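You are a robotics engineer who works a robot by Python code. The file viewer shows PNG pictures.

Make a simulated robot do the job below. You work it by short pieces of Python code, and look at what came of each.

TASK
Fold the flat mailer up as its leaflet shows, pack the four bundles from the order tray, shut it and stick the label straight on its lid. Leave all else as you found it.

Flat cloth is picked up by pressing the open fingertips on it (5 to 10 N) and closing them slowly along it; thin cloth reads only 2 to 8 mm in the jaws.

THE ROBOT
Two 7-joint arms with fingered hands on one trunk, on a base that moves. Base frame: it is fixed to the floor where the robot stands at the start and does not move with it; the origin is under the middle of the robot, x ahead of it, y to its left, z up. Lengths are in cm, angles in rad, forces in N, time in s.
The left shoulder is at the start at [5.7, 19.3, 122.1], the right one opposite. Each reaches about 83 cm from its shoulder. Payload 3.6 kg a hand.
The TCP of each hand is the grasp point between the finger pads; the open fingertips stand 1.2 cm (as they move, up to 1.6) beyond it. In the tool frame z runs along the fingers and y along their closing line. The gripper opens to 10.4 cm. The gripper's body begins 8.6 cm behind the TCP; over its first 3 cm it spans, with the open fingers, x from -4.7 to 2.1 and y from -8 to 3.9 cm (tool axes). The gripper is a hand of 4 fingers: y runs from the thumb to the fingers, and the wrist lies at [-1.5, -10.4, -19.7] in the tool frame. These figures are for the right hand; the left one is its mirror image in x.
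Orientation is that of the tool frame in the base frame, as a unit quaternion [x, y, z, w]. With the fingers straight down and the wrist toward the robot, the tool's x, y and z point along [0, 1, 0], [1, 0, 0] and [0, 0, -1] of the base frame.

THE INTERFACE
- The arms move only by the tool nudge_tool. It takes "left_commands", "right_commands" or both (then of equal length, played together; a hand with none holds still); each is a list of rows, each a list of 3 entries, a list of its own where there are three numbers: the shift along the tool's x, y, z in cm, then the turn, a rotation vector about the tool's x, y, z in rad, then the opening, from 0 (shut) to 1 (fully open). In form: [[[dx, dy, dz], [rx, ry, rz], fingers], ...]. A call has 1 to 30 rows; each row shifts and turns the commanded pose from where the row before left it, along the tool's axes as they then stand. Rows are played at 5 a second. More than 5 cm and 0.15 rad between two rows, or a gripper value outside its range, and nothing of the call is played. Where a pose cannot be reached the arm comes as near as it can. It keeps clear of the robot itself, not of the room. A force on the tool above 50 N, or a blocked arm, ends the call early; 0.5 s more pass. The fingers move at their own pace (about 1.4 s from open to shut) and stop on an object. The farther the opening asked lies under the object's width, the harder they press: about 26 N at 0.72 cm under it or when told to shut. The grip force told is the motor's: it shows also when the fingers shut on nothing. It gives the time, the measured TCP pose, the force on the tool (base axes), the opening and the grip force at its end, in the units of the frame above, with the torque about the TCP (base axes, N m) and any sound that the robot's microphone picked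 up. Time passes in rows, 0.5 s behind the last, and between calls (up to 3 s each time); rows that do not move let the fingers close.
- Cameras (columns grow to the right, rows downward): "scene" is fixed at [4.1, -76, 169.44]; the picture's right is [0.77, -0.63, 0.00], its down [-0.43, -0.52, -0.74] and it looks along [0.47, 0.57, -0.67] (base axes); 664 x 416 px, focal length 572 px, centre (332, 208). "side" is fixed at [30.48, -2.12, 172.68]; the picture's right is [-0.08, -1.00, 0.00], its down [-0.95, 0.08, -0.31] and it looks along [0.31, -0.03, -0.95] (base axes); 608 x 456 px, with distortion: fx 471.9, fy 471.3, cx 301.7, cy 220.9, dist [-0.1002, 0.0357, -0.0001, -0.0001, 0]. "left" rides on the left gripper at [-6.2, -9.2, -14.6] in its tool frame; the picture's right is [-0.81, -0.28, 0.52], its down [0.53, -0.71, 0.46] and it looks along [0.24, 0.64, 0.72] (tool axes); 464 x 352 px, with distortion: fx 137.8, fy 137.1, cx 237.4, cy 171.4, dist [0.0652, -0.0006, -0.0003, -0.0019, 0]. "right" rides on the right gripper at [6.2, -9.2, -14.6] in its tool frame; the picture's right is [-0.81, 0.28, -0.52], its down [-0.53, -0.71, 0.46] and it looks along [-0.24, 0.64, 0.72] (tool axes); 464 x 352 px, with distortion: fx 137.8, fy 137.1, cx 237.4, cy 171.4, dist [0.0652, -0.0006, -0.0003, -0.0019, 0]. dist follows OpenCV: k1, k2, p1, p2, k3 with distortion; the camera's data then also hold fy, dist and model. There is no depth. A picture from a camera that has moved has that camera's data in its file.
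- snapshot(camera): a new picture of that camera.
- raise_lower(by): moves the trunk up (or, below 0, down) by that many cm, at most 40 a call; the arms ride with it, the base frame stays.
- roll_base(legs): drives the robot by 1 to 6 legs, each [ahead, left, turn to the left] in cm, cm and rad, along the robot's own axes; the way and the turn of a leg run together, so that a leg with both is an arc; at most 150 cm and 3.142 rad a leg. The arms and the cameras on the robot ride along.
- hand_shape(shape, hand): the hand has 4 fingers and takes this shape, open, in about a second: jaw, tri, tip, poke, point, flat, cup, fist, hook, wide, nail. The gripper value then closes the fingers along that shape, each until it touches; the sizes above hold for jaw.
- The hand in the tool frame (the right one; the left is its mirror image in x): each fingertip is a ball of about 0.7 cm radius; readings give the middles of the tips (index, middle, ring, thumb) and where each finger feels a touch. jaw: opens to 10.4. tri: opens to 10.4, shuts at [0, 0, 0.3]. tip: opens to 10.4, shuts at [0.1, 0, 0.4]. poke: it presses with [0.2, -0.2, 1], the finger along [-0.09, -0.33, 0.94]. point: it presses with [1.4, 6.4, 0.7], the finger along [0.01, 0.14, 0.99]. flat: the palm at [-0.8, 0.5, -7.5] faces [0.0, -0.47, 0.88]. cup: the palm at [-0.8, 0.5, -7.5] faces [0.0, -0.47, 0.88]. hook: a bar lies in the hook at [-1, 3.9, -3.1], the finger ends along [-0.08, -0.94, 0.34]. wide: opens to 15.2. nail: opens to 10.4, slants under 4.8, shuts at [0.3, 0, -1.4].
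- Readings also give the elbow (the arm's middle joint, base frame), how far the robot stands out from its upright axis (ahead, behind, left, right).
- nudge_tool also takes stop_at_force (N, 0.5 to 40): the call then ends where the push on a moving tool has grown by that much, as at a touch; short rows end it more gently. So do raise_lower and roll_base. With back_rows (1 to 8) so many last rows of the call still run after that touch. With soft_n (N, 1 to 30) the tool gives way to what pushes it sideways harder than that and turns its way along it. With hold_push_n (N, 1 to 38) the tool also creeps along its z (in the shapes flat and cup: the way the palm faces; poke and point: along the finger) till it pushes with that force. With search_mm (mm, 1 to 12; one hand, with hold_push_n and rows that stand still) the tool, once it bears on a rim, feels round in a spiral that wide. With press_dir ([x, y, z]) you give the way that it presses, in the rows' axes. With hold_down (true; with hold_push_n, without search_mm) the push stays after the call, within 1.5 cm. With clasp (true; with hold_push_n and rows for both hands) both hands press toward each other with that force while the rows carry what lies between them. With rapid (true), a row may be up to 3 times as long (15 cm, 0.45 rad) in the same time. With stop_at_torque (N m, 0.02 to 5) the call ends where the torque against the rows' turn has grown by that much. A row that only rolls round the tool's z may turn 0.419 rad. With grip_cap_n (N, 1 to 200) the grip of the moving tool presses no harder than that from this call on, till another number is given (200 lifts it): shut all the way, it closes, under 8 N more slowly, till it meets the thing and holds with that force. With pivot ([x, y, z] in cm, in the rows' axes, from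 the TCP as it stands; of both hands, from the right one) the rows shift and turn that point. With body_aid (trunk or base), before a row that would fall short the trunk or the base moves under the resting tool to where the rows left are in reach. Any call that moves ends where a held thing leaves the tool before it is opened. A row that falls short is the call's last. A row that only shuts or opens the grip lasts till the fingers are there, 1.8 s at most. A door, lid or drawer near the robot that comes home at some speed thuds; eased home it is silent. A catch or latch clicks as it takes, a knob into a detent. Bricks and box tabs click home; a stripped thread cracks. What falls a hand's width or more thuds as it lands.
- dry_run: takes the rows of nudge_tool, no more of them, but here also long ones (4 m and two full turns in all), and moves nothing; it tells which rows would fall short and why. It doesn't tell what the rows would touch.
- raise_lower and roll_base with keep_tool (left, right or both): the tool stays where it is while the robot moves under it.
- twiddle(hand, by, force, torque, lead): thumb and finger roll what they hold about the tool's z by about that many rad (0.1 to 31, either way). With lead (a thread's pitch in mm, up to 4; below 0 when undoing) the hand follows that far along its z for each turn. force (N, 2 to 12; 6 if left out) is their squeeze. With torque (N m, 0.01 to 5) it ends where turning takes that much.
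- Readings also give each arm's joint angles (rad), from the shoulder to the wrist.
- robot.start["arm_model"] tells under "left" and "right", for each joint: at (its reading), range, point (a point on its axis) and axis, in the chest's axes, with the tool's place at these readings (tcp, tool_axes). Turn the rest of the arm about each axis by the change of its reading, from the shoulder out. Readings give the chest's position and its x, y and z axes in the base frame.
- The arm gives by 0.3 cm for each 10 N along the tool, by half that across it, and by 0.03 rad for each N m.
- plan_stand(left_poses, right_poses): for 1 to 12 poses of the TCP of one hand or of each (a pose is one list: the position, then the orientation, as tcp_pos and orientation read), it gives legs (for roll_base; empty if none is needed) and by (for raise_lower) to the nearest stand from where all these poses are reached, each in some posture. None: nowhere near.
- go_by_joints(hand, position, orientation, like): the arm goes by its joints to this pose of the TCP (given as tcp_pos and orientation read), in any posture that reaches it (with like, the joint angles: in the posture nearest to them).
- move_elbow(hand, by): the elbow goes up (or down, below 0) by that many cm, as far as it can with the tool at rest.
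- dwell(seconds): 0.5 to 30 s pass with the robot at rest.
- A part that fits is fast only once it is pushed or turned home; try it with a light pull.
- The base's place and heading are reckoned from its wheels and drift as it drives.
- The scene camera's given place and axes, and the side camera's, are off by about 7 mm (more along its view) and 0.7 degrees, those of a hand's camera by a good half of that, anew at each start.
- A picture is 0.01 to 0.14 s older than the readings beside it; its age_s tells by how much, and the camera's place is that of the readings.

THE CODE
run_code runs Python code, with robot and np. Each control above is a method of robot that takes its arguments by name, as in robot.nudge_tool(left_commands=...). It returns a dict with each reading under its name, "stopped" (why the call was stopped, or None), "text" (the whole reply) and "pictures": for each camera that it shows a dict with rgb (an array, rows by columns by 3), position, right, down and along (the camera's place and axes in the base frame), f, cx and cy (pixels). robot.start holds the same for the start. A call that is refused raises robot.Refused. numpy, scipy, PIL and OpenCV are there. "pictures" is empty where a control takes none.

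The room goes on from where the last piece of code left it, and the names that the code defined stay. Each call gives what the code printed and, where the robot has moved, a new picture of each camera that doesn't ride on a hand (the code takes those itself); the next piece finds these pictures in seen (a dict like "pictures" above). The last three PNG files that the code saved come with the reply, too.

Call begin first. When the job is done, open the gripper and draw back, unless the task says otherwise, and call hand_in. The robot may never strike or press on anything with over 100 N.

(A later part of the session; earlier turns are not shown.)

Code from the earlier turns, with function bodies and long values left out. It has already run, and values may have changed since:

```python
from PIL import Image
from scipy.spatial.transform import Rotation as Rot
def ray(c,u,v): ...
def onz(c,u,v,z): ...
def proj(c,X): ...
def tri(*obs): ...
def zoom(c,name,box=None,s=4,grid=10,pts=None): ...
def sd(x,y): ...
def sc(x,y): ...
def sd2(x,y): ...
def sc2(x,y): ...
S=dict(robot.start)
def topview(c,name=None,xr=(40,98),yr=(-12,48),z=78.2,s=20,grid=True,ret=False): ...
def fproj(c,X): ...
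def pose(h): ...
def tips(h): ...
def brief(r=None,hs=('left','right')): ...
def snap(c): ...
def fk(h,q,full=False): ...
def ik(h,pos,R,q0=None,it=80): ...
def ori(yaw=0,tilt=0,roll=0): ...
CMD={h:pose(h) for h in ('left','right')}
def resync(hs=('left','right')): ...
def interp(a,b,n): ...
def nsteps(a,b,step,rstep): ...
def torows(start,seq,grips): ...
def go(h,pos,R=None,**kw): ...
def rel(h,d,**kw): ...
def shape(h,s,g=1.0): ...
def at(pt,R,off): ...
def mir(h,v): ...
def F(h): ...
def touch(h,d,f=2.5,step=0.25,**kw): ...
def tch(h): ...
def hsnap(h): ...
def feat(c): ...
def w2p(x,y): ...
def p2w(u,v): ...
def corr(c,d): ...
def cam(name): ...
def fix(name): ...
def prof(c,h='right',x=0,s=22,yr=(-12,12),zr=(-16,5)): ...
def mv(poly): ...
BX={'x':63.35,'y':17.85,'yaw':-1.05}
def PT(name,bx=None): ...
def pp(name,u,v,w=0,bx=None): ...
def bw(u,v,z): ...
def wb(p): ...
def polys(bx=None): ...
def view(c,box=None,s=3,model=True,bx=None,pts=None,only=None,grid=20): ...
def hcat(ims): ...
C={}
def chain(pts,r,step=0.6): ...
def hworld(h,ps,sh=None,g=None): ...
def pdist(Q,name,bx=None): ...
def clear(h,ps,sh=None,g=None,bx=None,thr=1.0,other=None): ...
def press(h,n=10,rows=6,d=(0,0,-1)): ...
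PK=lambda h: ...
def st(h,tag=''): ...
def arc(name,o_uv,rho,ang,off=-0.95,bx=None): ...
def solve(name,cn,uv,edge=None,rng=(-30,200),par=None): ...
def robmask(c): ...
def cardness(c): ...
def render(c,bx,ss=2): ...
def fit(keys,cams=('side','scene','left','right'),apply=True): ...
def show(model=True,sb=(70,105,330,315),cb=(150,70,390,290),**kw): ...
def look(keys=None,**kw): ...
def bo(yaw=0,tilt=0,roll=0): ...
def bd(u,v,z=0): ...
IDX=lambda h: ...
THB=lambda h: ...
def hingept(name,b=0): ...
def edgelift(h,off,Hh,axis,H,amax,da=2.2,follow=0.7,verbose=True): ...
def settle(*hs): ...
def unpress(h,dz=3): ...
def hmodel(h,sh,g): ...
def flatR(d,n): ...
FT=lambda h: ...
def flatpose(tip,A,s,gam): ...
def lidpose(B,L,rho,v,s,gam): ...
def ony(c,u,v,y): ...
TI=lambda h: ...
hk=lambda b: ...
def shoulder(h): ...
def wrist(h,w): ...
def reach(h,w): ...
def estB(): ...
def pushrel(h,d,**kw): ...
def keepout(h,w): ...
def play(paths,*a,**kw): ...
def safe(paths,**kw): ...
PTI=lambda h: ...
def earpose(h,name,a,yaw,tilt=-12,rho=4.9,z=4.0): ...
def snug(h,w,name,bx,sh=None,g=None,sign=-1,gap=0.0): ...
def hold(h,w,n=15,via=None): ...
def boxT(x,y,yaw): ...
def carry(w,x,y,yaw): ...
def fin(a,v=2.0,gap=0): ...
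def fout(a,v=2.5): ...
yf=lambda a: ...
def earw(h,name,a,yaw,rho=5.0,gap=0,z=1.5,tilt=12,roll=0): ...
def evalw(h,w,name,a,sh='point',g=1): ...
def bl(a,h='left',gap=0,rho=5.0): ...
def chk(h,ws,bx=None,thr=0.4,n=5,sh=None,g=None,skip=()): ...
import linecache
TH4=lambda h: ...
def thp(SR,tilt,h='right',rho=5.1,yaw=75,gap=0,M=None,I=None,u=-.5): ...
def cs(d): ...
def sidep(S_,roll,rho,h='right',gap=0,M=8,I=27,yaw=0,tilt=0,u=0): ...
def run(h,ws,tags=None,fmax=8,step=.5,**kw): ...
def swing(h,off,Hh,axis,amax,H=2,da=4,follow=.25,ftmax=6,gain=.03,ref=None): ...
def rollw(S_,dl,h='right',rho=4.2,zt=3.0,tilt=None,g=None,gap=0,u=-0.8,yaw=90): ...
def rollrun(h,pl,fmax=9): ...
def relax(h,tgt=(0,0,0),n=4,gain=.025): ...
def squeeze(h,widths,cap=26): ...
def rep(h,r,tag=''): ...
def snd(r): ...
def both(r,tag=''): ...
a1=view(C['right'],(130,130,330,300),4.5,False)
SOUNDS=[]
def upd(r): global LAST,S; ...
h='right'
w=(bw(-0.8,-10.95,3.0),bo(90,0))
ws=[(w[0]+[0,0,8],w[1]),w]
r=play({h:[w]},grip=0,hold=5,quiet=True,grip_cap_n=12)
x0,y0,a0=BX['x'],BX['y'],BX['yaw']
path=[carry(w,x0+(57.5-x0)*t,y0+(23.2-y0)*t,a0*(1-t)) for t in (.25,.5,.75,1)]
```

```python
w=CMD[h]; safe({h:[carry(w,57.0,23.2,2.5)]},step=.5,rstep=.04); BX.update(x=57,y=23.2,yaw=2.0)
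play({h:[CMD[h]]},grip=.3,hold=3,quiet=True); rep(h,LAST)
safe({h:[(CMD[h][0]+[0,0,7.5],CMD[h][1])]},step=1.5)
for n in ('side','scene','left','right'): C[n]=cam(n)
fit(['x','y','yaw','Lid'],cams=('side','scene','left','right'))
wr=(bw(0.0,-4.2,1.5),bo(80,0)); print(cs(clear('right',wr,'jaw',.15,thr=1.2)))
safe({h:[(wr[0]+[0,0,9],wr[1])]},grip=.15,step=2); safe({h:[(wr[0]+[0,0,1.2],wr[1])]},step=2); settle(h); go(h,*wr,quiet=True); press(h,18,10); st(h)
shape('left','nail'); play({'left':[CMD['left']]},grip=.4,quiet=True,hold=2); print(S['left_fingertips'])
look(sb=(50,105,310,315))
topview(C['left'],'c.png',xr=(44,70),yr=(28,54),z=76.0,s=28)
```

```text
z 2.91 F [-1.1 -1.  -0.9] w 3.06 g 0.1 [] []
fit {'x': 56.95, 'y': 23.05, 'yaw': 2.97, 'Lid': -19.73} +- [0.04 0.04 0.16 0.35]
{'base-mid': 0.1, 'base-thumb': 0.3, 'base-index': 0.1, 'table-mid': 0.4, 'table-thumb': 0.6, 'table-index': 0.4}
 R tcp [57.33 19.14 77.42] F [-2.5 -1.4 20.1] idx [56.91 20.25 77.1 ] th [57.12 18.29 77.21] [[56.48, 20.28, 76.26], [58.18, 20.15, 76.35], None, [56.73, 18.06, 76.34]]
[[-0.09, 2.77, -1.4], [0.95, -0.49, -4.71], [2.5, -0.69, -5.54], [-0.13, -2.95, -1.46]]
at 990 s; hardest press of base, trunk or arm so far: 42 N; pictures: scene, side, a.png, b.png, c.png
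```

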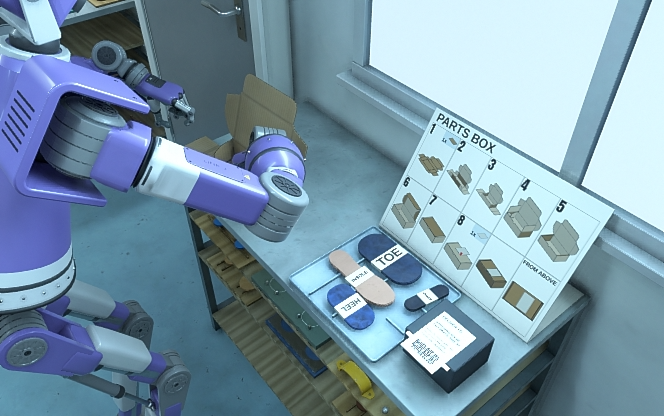

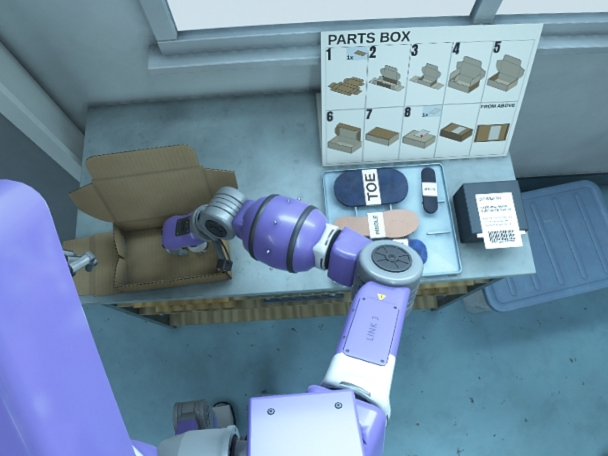

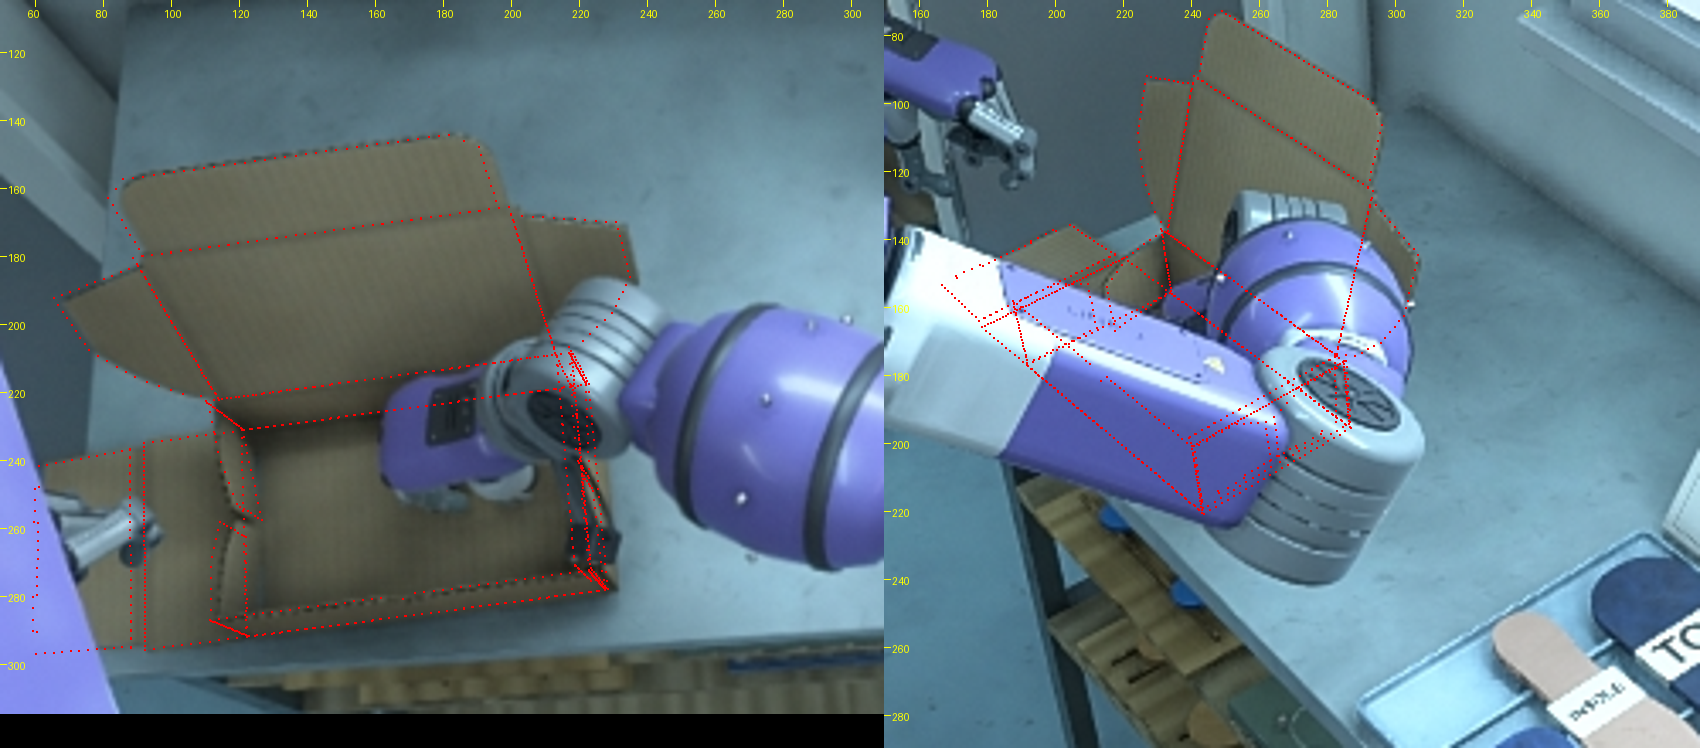

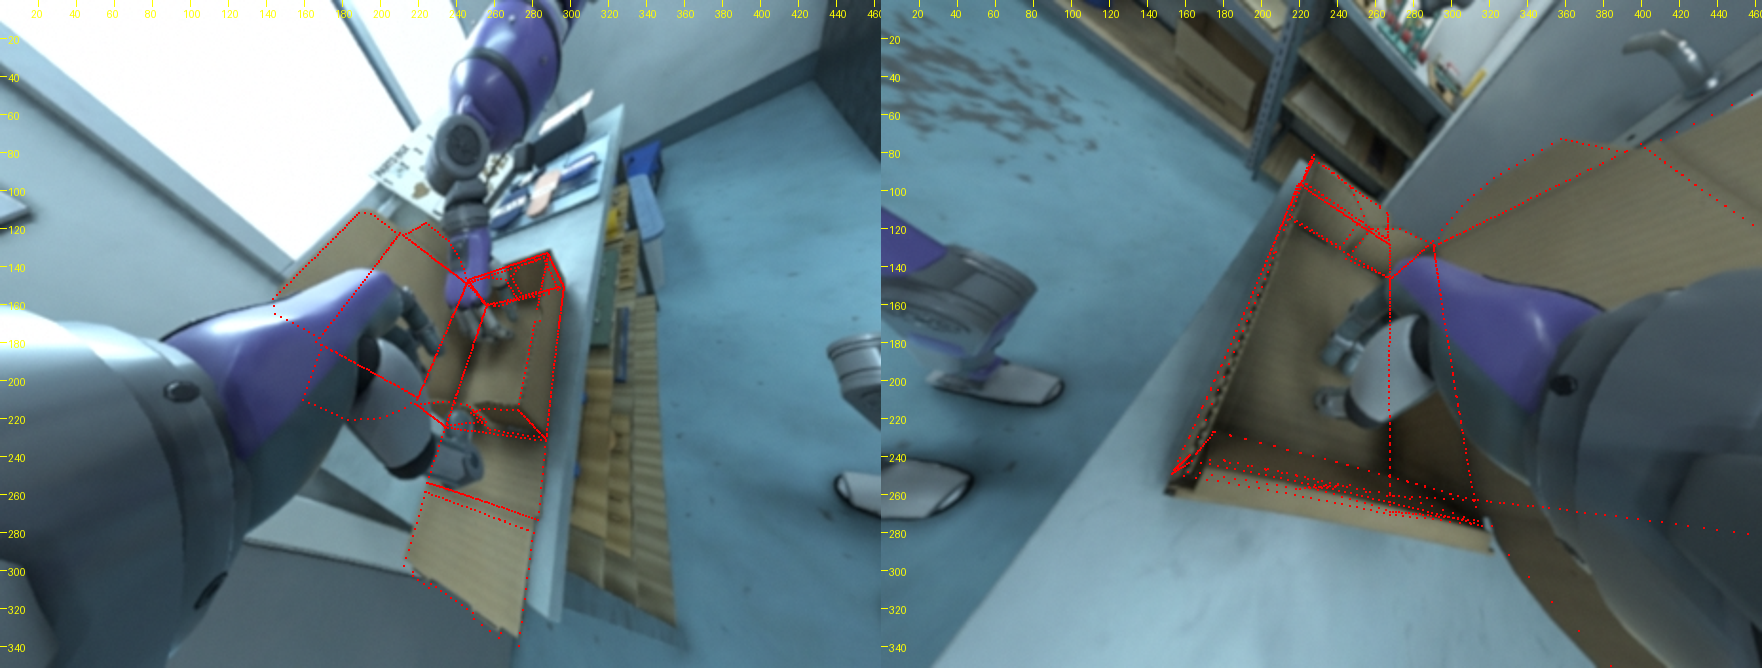

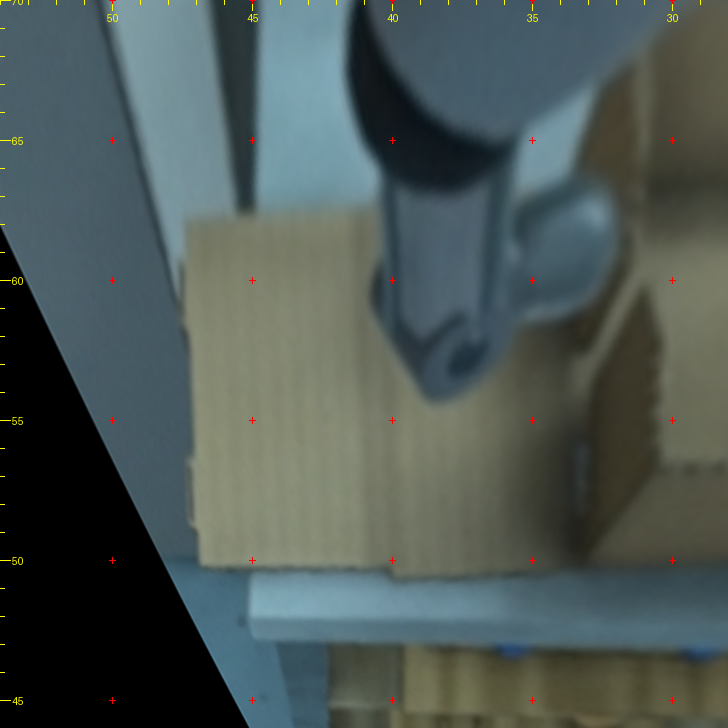

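```python
BX['y']=22.85; BX.update(FL=95)
h='left'
def thl(S_,dl,tilt,gap=0,rho=5.1): return thp(S_,tilt,'left',rho=rho,yaw=72,gap=gap,M=dl*.4,I=dl*.6)
w0,b=thl(0,0,24,gap=.35); w1,b=thl(0,0,24,gap=.35,rho=7.4)
ws=[(w1[0]+[0,0,7],w1[1]),w1,w0]
c=chk(h,ws,thr=.6); print(c,[reach(h,x) for x in ws],w0[0]+w0[1].apply(TH4(h)))
seq=[(4,2,22),(9,8,18),(15,18,12),(22,32,6),(29,47,3),(35,62,3),(40,75,3)]
for x in seq:
    w,b=thl(*x); print(x,wb(w[0]+w[1].apply(TH4(h))),cs(clear(h,w,bx=b,thr=.6)))
if all(v[0]>.15 for v in c.values()):
    safe({h:ws[:1]},step=2.5); safe({h:ws[1:]},step=.8); settle(h); st(h)
    run(h,[thl(*x)[0] for x in seq],seq,fmax=5,step=.5)
    BX.update(thl(*seq[-1])[1]); look(sb=(50,105,310,315))
```

```text
{'IL-thumb': (0.1, 2), 'IL-mid': (0.4, 1), 'IL-index': (0.0, 1), 'table-index': (0.3, 1), 'ML-index': (0.0, 2), 'SL-index': (0.5, 2)} [50.2, 54.2, 53.2] [55.23 46.29 74.95]
(4, 2, 22) [-0.5  23.54  0.36] {'IL-thumb': 0.0}
(9, 8, 18) [-0.5  23.43  2.01] {'IL-thumb': 0.0}
(15, 18, 12) [-0.5  22.86  4.2 ] {'IL-thumb': -0.0}
(22, 32, 6) [-0.5  21.46  6.67] {'IL-thumb': -0.0}
(29, 47, 3) [-0.5  19.37  8.64] {'IL-thumb': -0.0}
(35, 62, 3) [-0.5  17.03  9.74] {'IL-mid': 0.6, 'IL-thumb': -0.1}
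(40, 75, 3) [-0.5  14.94 10.06] {'IL-thumb': -0.1}
at 990 s; hardest press of base, trunk or arm so far: 42 N; pictures: none, as the robot has not moved
```

```python
w0,b=thl(0,0,30,gap=.4); w1,b=thl(0,0,30,gap=.4,rho=7.4)
ws=[(w1[0]+[0,0,7],w1[1]),w1,w0]
c=chk(h,ws,thr=.6); print(c,[reach(h,x) for x in ws],w0[0]+w0[1].apply(TH4(h)))
seq=[(4,2,27),(9,8,21),(15,18,14),(22,32,7),(29,47,3),(35,62,3),(40,75,3)]
if all(v[0]>.1 for v in c.values()):
    safe({h:ws[:1]},step=2.5); safe({h:ws[1:]},step=.8); settle(h); st(h)
    run(h,[thl(*x)[0] for x in seq],seq,fmax=5,step=.5)
    BX.update(thl(*seq[-1])[1]); look(sb=(50,105,310,315))
```

```text
{'IL-thumb': (0.3, 2), 'IL-mid': (0.5, 1), 'IL-index': (0.5, 1), 'ML-index': (0.5, 2)} [51.7, 55.8, 54.8] [55.23 46.29 74.9 ]
 L tcp [56.5  43.06 74.98] F [-0.1 -1.   0.2] idx [57.36 41.5  77.52] th [55.31 46.13 74.86] None
(4, 2, 27) L tcp [56.34 43.23 76.15] F [ 0.5  0.7 -0.9] idx [57.2  41.55 78.61] th [55.14 46.3  76.19] [None, None, None, [55.2, 46.18, 76.89]]
(9, 8, 21) L tcp [56.42 43.12 77.45] F [-0.4 -0.4 -1.2] idx [57.29 41.18 79.71] th [55.24 46.1  77.89] [None, None, None, [55.17, 45.99, 78.58]]
(15, 18, 14) L tcp [56.45 42.66 79.35] F [ 0.4 -0.1 -0.4] idx [57.34 40.47 81.36] th [55.26 45.56 80.15] [None, None, None, [55.25, 45.2, 80.81]]
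(22, 32, 7) L tcp [56.46 41.41 81.39] F [-0.6 -0.2 -0.2] idx [57.36 39.   83.13] th [55.16 44.26 82.57] [None, None, None, [55.11, 43.7, 83.02]]
(29, 47, 3) L tcp [56.49 39.46 83.34] F [0.8 1.  0.2] idx [57.39 36.92 84.88] th [55.2  42.22 84.74] [None, None, None, [55.25, 41.53, 84.98]]
(35, 62, 3) L tcp [56.72 36.98 84.35] F [-0.8  1.4 -0.1] idx [57.62 34.44 85.89] th [55.44 39.69 85.72] [None, None, None, [55.51, 39.06, 85.99]]
(40, 75, 3) L tcp [56.89 34.8  84.6 ] F [-0.1  0.5 -0.7] idx [57.79 32.26 86.14] th [55.61 37.51 85.97] [None, None, None, [55.76, 36.76, 86.0]]
at 1004 s; hardest press of base, trunk or arm so far: 42 N; pictures: scene, side, a.png, b.png
```

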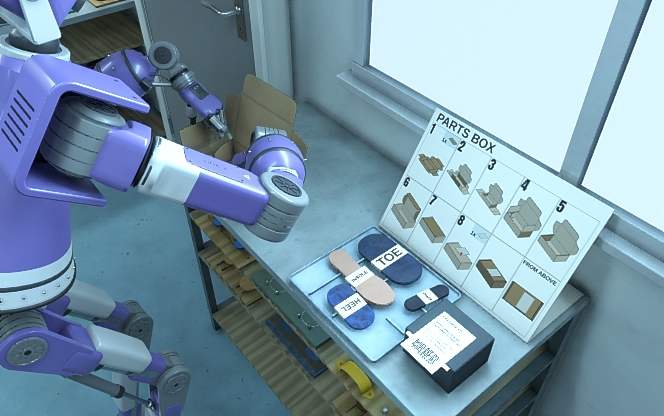

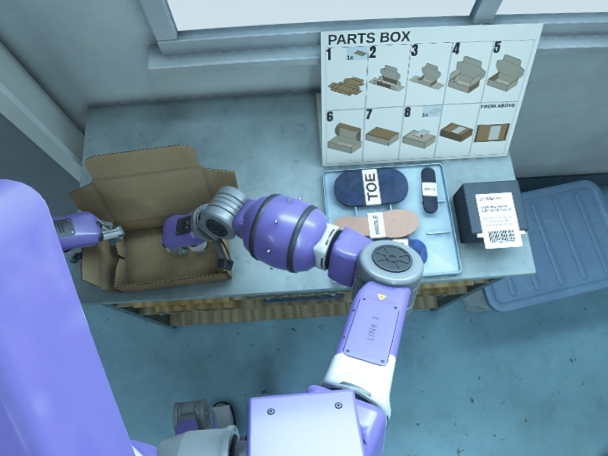

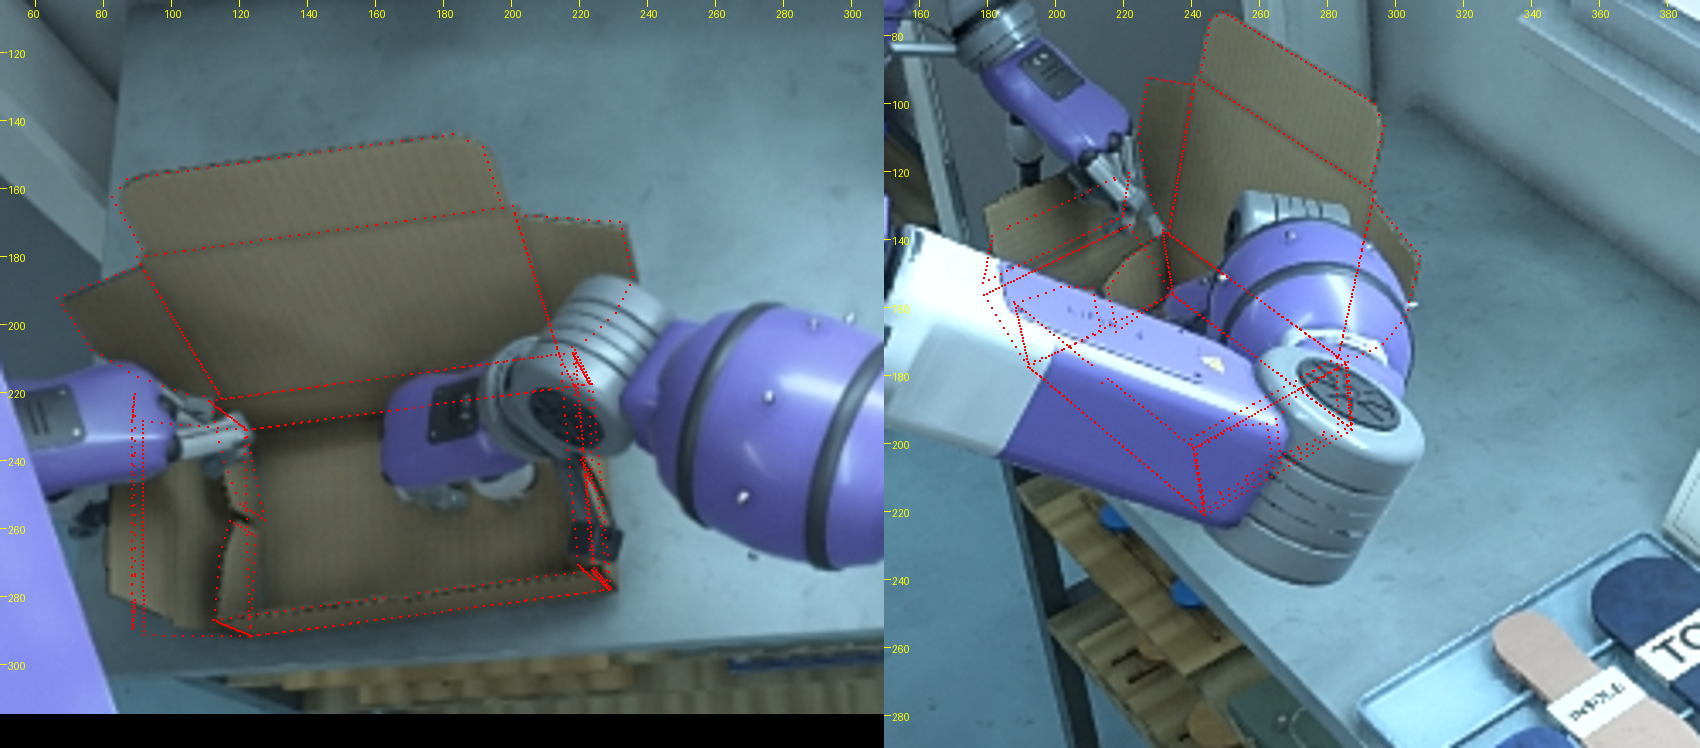

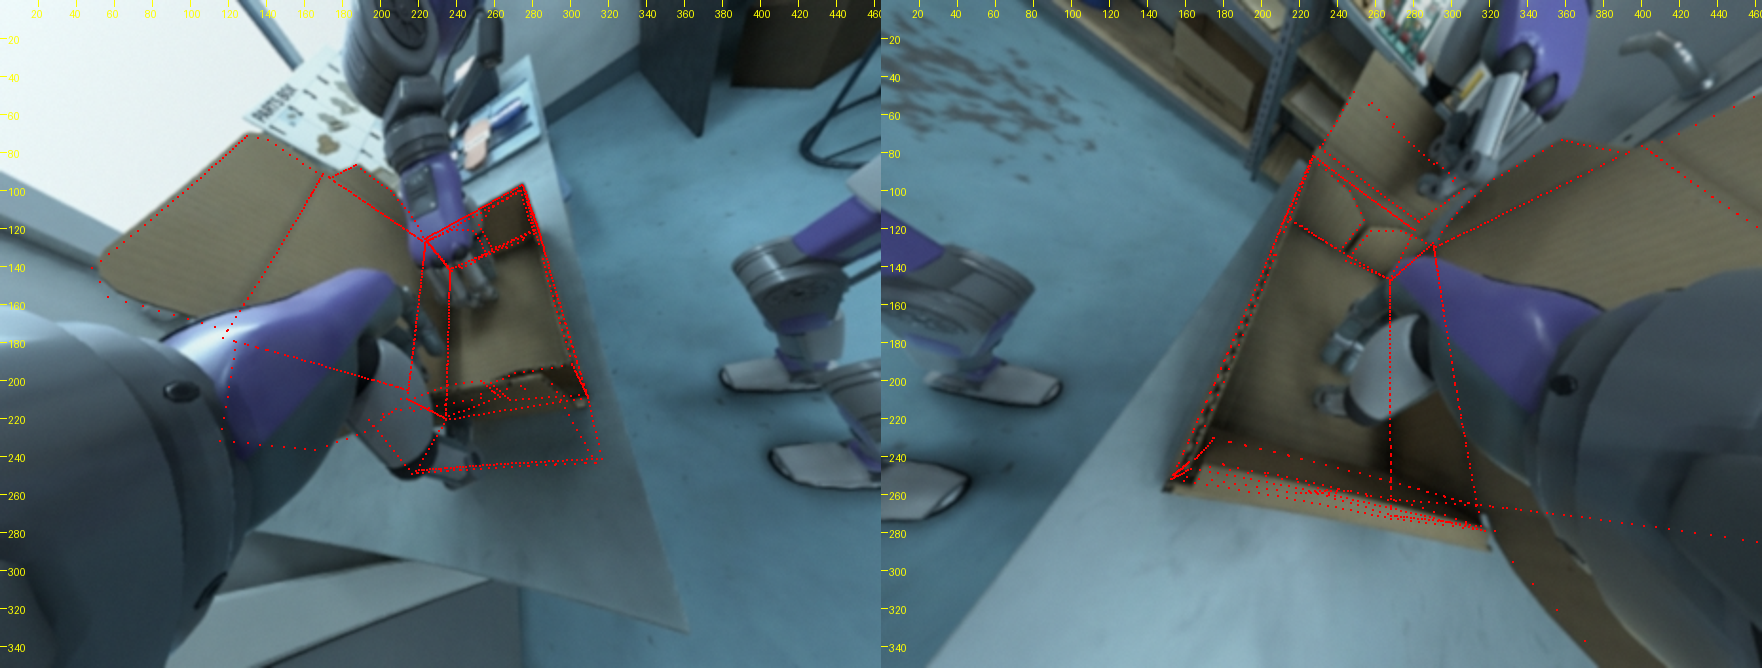

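```python
BX.update(SL=70,ML=5,IL=8)
Hh=hingept('SL',-.5); 
swing('left',TH4('left'),Hh,bd(1,0),89,H=0,da=4,follow=.15,ftmax=3.5,ref=bd(0,1))
upd(robot.dwell(seconds=2)); C['side']=cam('side'); C['right']=cam('right'); C['left']=cam('left')
BX.update(SL=89,ML=8,IL=8); a1=view(C['right'],(180,20,360,170),4.5,True,only=['SL','ML','IL'])
p,R=CMD['left']; c=p+R.apply(TH4('left')); ws=[]
for a in (10,20,30):
    Q=Rot.from_rotvec(bd(1,0)*np.radians(-a)); ws.append(at(Hh+Q.apply(c-Hh)*(1+a/150),Rot.from_rotvec(bd(1,0)*np.radians(-a*.15))*R,TH4('left')))
ws.append((ws[-1][0]+[0,2,4],ws[-1][1])); ws.append((bw(-2,25,13),bo(-70,15)))
safe({'left':ws},step=1); shape('left','jaw')
BX.update(SL=58,ML=2,IL=2); look(sb=(50,105,310,315)); Image.fromarray(a1).save('c.png')
```

```text
ang 69.9 rho 10.50 Fr -0.5 Ft 0.7 [None, None, None, [55.76, 36.76, 86.0]]
ang 72.9 rho 10.60 Fr 0.1 Ft 0.7 [None, None, [58.97, 36.42, 89.23], [55.67, 36.43, 86.25]]
ang 77.0 rho 10.55 Fr -0.4 Ft 1.3 [None, None, [59.13, 35.81, 89.41], [55.7, 35.6, 86.41]]
ang 81.1 rho 10.54 Fr 0.1 Ft 2.1 [None, None, [59.22, 34.93, 89.48], [55.5, 34.91, 86.26]]
ang 85.0 rho 10.51 Fr -1.0 Ft 2.2 [None, None, [59.22, 34.15, 89.43], [55.42, 34.24, 86.19]]
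ang 87.3 rho 10.61 Fr 1.9 Ft 7.8 [None, None, [59.36, 33.58, 89.54], [55.42, 33.97, 86.09]]
at 1018 s; hardest press of base, trunk or arm so far: 42 N; pictures: scene, side, a.png, b.png, c.png
```

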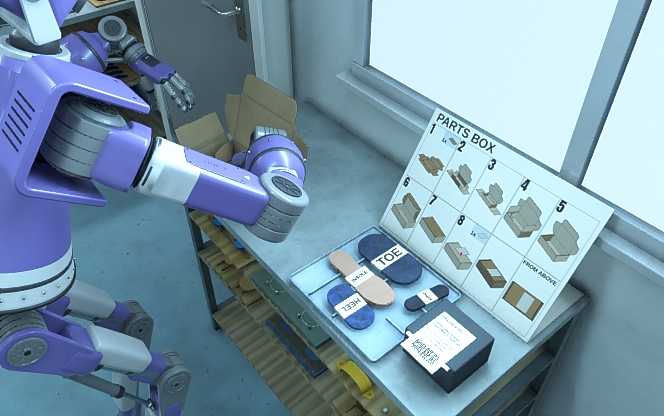

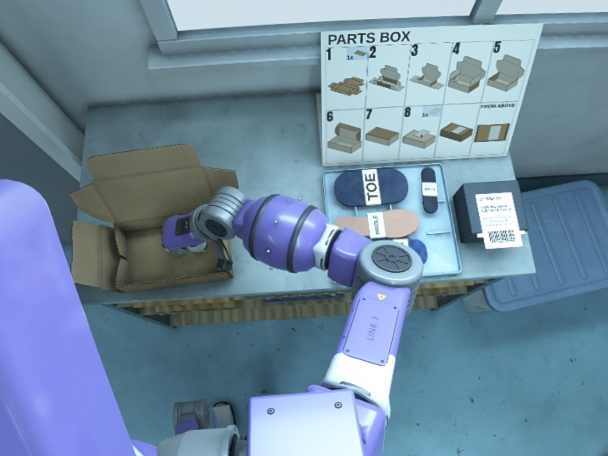

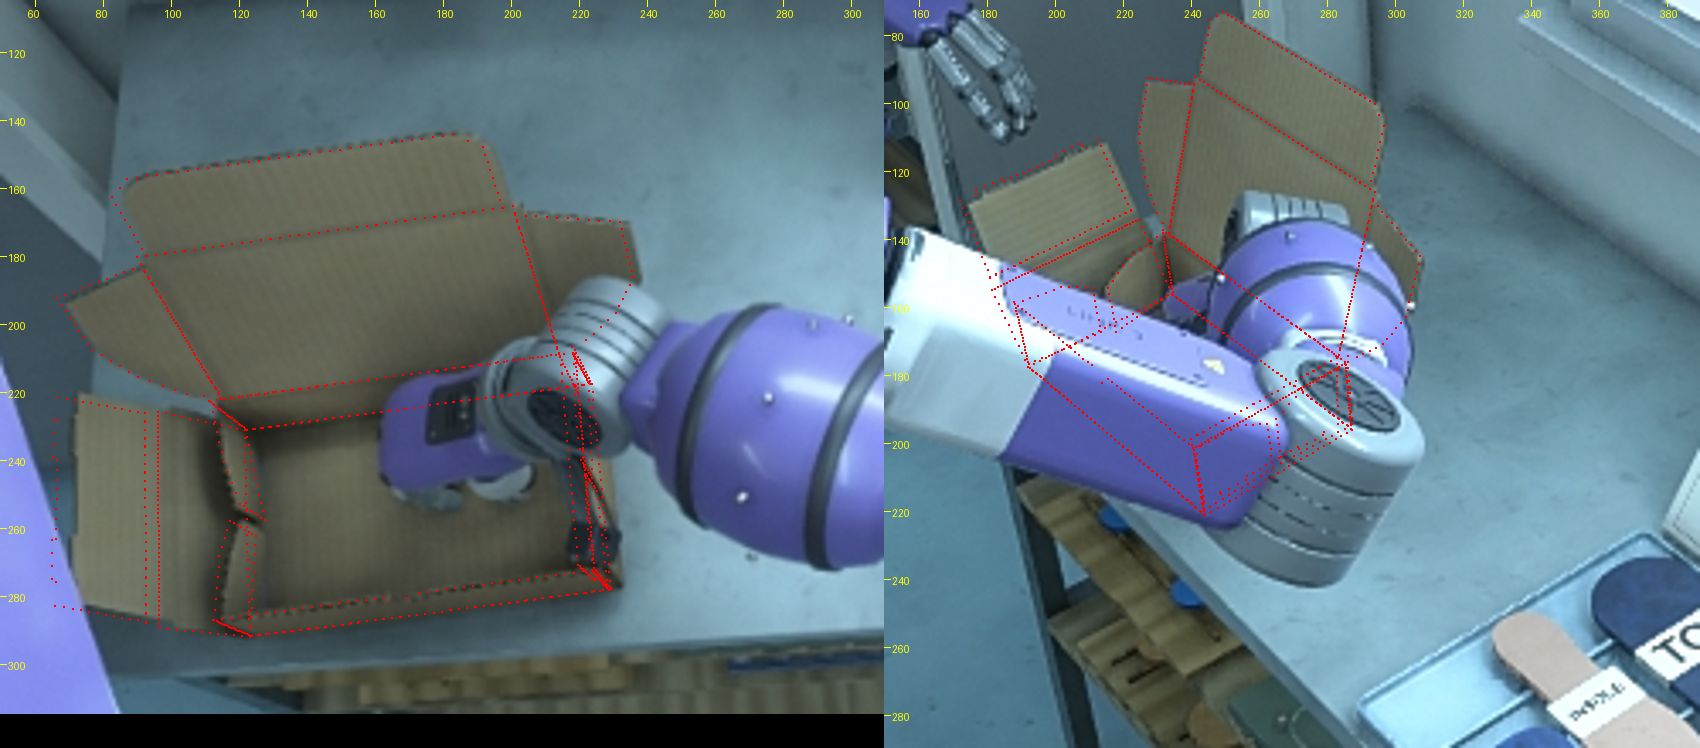

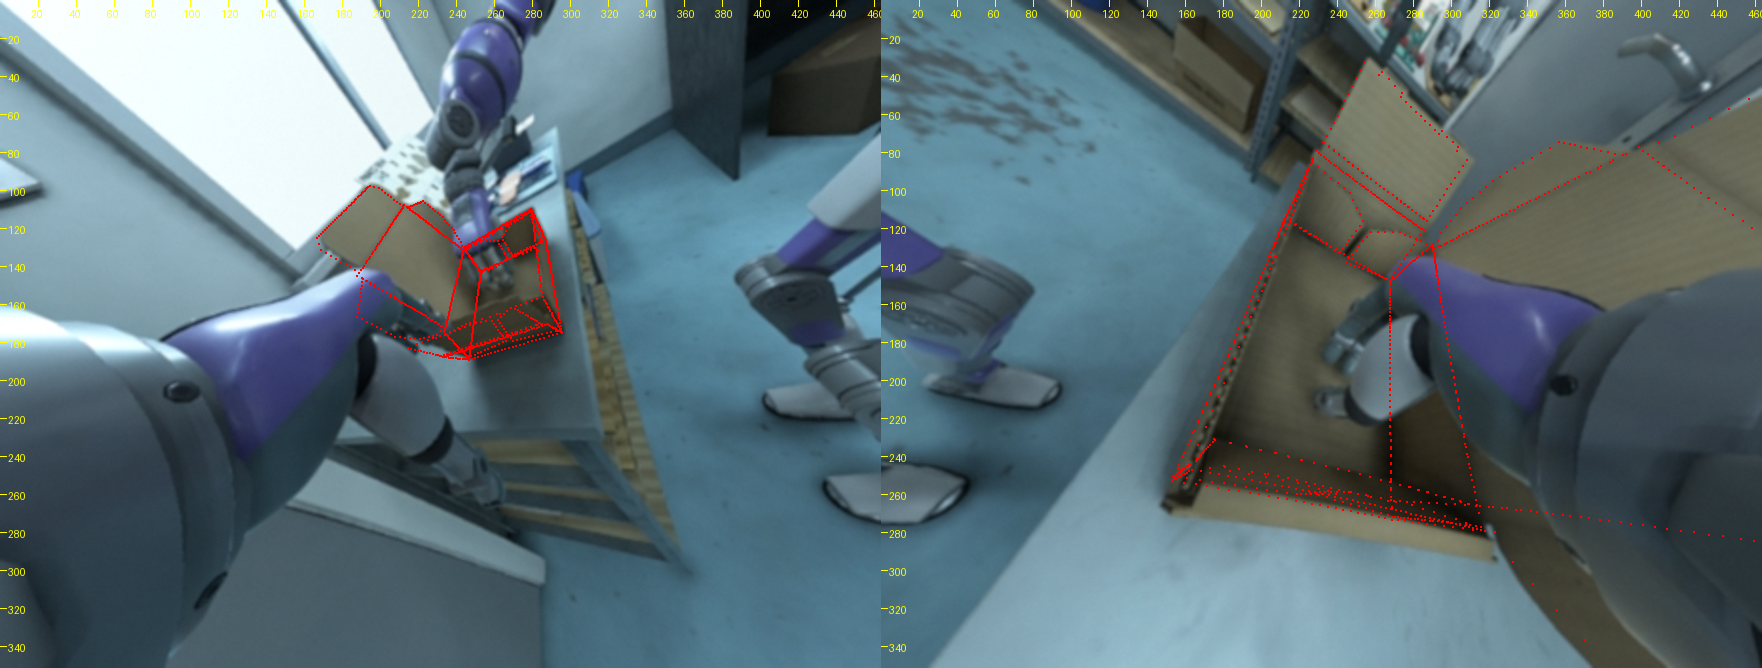

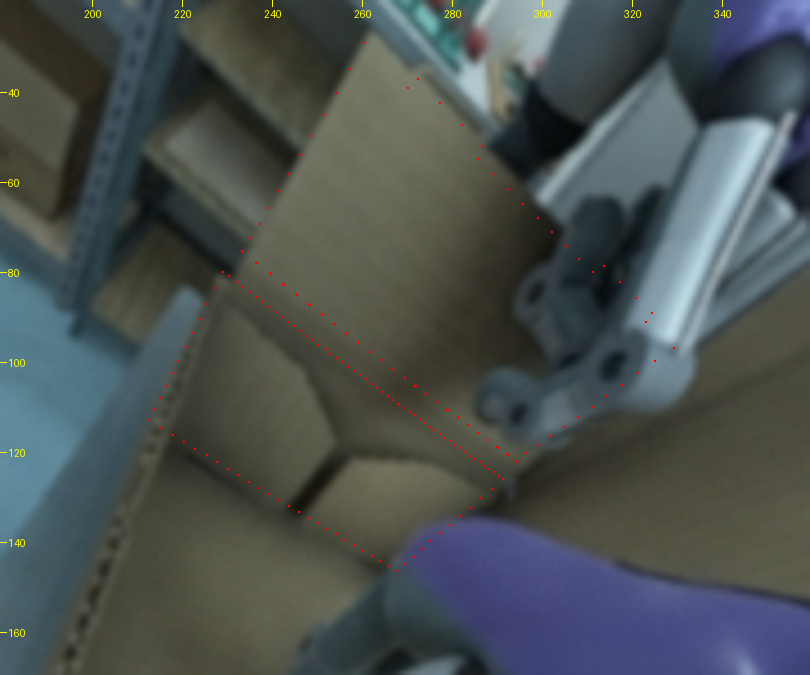

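```python
BX.update(SL=63,ML=1,IL=1); fit(['x','y','yaw','SL'])
def rollw(S_,dl,h='right',rho=4.2,zt=3.0,tilt=None,g=None,gap=0,u=-0.8,yaw=90):
    s=1 if h=='right' else -1; k='R' if s>0 else 'L'
    b=dict(BX); b['S'+k]=S_; b['M'+k]=dl*.42; b['I'+k]=dl*.58
    f=pp('I'+k,u,-s*(18.4+rho),-0.85-gap,b); t=pp('S'+k,u,-s*(11.15+zt),-0.95,b)
    d=f-t; inn=bd(0,s)
    if tilt is None: tilt=np.degrees(np.arctan2(d[2],d@inn))
    if g is None: g=float(np.clip((np.linalg.norm(d)-1.4)/10.4,0,1))
    R=bo(yaw*s,tilt); return at(f,R,[0,.7+5.2*g,.37]),g,b,tilt
K=lambda t,**k:dict(tilt=t,g=.64,**k)
planL=[(63,2,K(42,gap=1.6)),(63,2,K(42,gap=.6)),(72,6,K(42,gap=.3)),(81,13,K(42)),(87,25,K(43)),(89,38,K(45)),(89,51,K(47)),(89,64,K(48)),(89,78,{}),(89,90,{}),(89,102,{}),(89,114,{}),(89,126,{}),(89,138,{}),(89,150,{}),(89.5,160,dict(zt=2.7))]
for S_,dl,k in planL:
    w,g,b,t=rollw(S_,dl,'left',**k); print(S_,dl,'tilt %.0f g %.2f'%(t,g),reach('left',w),keepout('left',w),{a:v for a,v in cs(clear('left',w,'jaw',g,b,thr=.5,other=True)).items() if a[:2] not in('IL','SL')})
t=play({'left':[rollw(S_,dl,'left',**k)[0] for S_,dl,k in planL]},dry=True,grip=.6); print(t)
if 'every row' in t:
    w,g,b,t=rollw(63,2,'left',**K(42,gap=3.5)); print(chk('left',[w],g=.64))
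    safe({'left':[w]},grip=g,step=2,grip_cap_n=15); settle('left')
    rollrun('left',planL[:10]); look(sb=(50,105,310,315))
```

```text
fit {'x': 56.97, 'y': 21.87, 'yaw': 3.58, 'SL': 62.29} +- [0.03 0.02 0.15 1.6 ]
63 2 tilt 42 g 0.64 54.6 [] {'HH mid/index': 16.1}
63 2 tilt 42 g 0.64 53.9 [] {'HH mid/index': 15.2}
72 6 tilt 42 g 0.64 52.3 [] {'HH mid/index': 13.1}
81 13 tilt 42 g 0.64 50.8 [] {'HH mid/palm': 10.6}
87 25 tilt 43 g 0.64 50.3 [] {'HH mid/palm': 8.5}
89 38 tilt 45 g 0.64 50.5 [] {'HH mid/palm': 7.0}
89 51 tilt 47 g 0.64 51.1 [] {'HH mid/palm': 6.1}
89 64 tilt 48 g 0.64 51.7 [] {'HH mid/index': 5.2}
89 78 tilt 48 g 0.63 52.1 [] {'HH mid/index': 4.5}
89 90 tilt 42 g 0.59 50.5 [] {'HH mid/index': 4.1}
89 102 tilt 35 g 0.54 49.1 [] {'HH mid/index': 3.6}
89 114 tilt 29 g 0.49 47.7 [] {'HH mid/index': 3.2}
89 126 tilt 22 g 0.44 46.4 [] {'HH mid/index': 3.1}
89 138 tilt 15 g 0.38 45.2 [] {'HH mid/index': 3.3}
89 150 tilt 8 g 0.31 44.1 [] {'HH mid/index': 3.4}
89.5 160 tilt 5 g 0.25 44.0 [] {'HH mid/index': 3.7}
every row is in reach
left fingertips at the last pose, as now bent (base frame): [[55.4, 26.3, 79.6], [57.1, 26.2, 79.6], [58.6, 26.5, 79.9], [55.2, 37.8, 78.7]]
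{}
63 2 F [ 0.7 -0.2  0.2] w 6.64/6.66 g 0.1 [] []
63 2 F [ 0.3  0.5 -0.6] w 6.64/6.66 g 0.0 [] []
72 6 F [ 0.4  0.6 -0.2] w 6.64/6.66 g 0.1 [None, [0.4, 14.7, 12.8], None, None] []
81 13 F [ 0.  -0.1 -0.3] w 6.62/6.66 g 0.0 [[-1.6, 12.0, 11.2], None, None, None] []
87 25 F [-1.   0.9 -0.2] w 6.73/6.66 g 0.1 [[-1.5, 9.9, 11.1], None, None, None] []
89 38 F [ 0.2  2.  -0.6] w 6.77/6.66 g 0.0 [[-1.7, 8.4, 11.1], None, None, None] []
89 51 F [-0.4  2.2  1.4] w 6.77/6.66 g 0.1 [None, [-0.1, 7.7, 10.2], None, None] []
89 64 F [0.1 1.6 1.2] w 6.89/6.66 g 0.0 [None, [0.2, 6.8, 9.7], None, None] []
89 78 F [1.1 2.6 2.1] w 6.52/6.51 g 0.1 [None, [0.2, 6.5, 8.5], None, [-0.9, 12.0, 3.1]] []
89 90 F [0.8 5.3 2.4] w 6.20/6.13 g 5.2 [[-1.1, 6.8, 7.6], [0.5, 6.2, 7.6], None, [-0.7, 12.0, 3.2]] []
Traceback (most recent call last):
  File "code27", line 55, in look
    show(**kw)
    ~~~~^^^^^^
  File "code27", line 50, in show
    Image.fromarray(hcat([view(C['side'],sb,3.4,model,**kw),view(C['scene'],cb,3.4,model,**kw)])).save('a.png')
                          ~~~~^^^^^^^^^^^^^^^^^^^^^^^^^^^^^
  File "code14", line 42, in view
    for u,v in tr(fproj(c,np.linspace(a,b,n))): d.rectangle([u-.5,v-.5,u+.5,v+.5],fill=(255,0,0))
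                  ~~~~~^^^^^^^^^^^^^^^^^^^^^^
  File "code4", line 34, in fproj
    g=1+d[0]*r2+d[1]*r2**2+d[4]*r2**3
        ~~~~^~~
numpy._core._exceptions._UFuncNoLoopError: ufunc 'multiply' did not contain a loop with signature matching types (dtype('<U1'), dtype('float64')) -> None
at 1032 s; hardest press of base, trunk or arm so far: 42 N; pictures: scene, side
```

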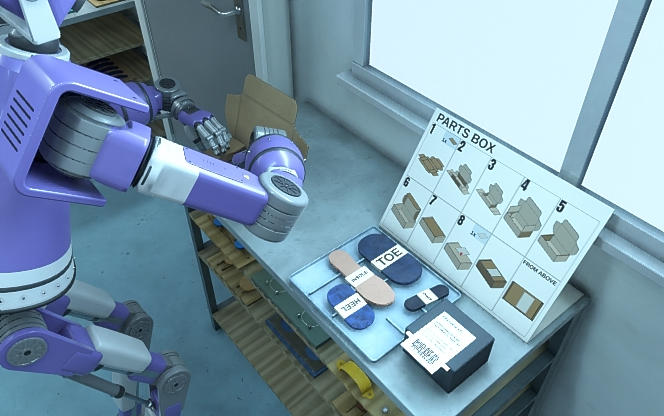

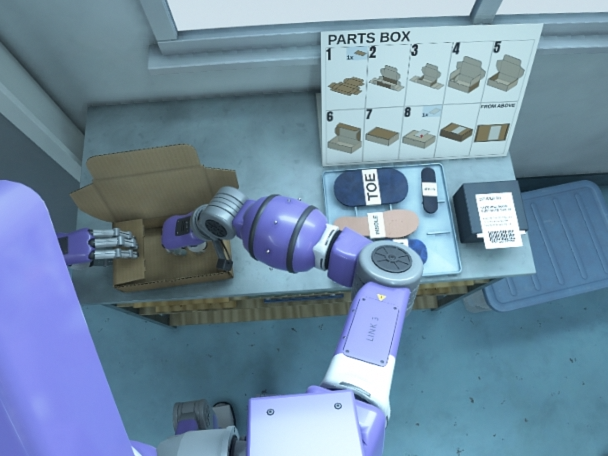

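```python
L=linecache.getlines('code2'); i=L.index('def K(c):\n'); j=i+1
while L[j].startswith(' '): j+=1
exec(''.join(L[i:j]))
BX['y']+=0.6; look(sb=(50,105,310,315)); rep('left',LAST)
```

```text
z 6.06 F [0.8 5.3 2.4] w 6.20 g 5.2 [[-1.2, 6.2, 7.6], [0.5, 5.6, 7.6], None, [-0.7, 11.4, 3.2]] []
at 1032 s; hardest press of base, trunk or arm so far: 42 N; pictures: a.png, b.png
```

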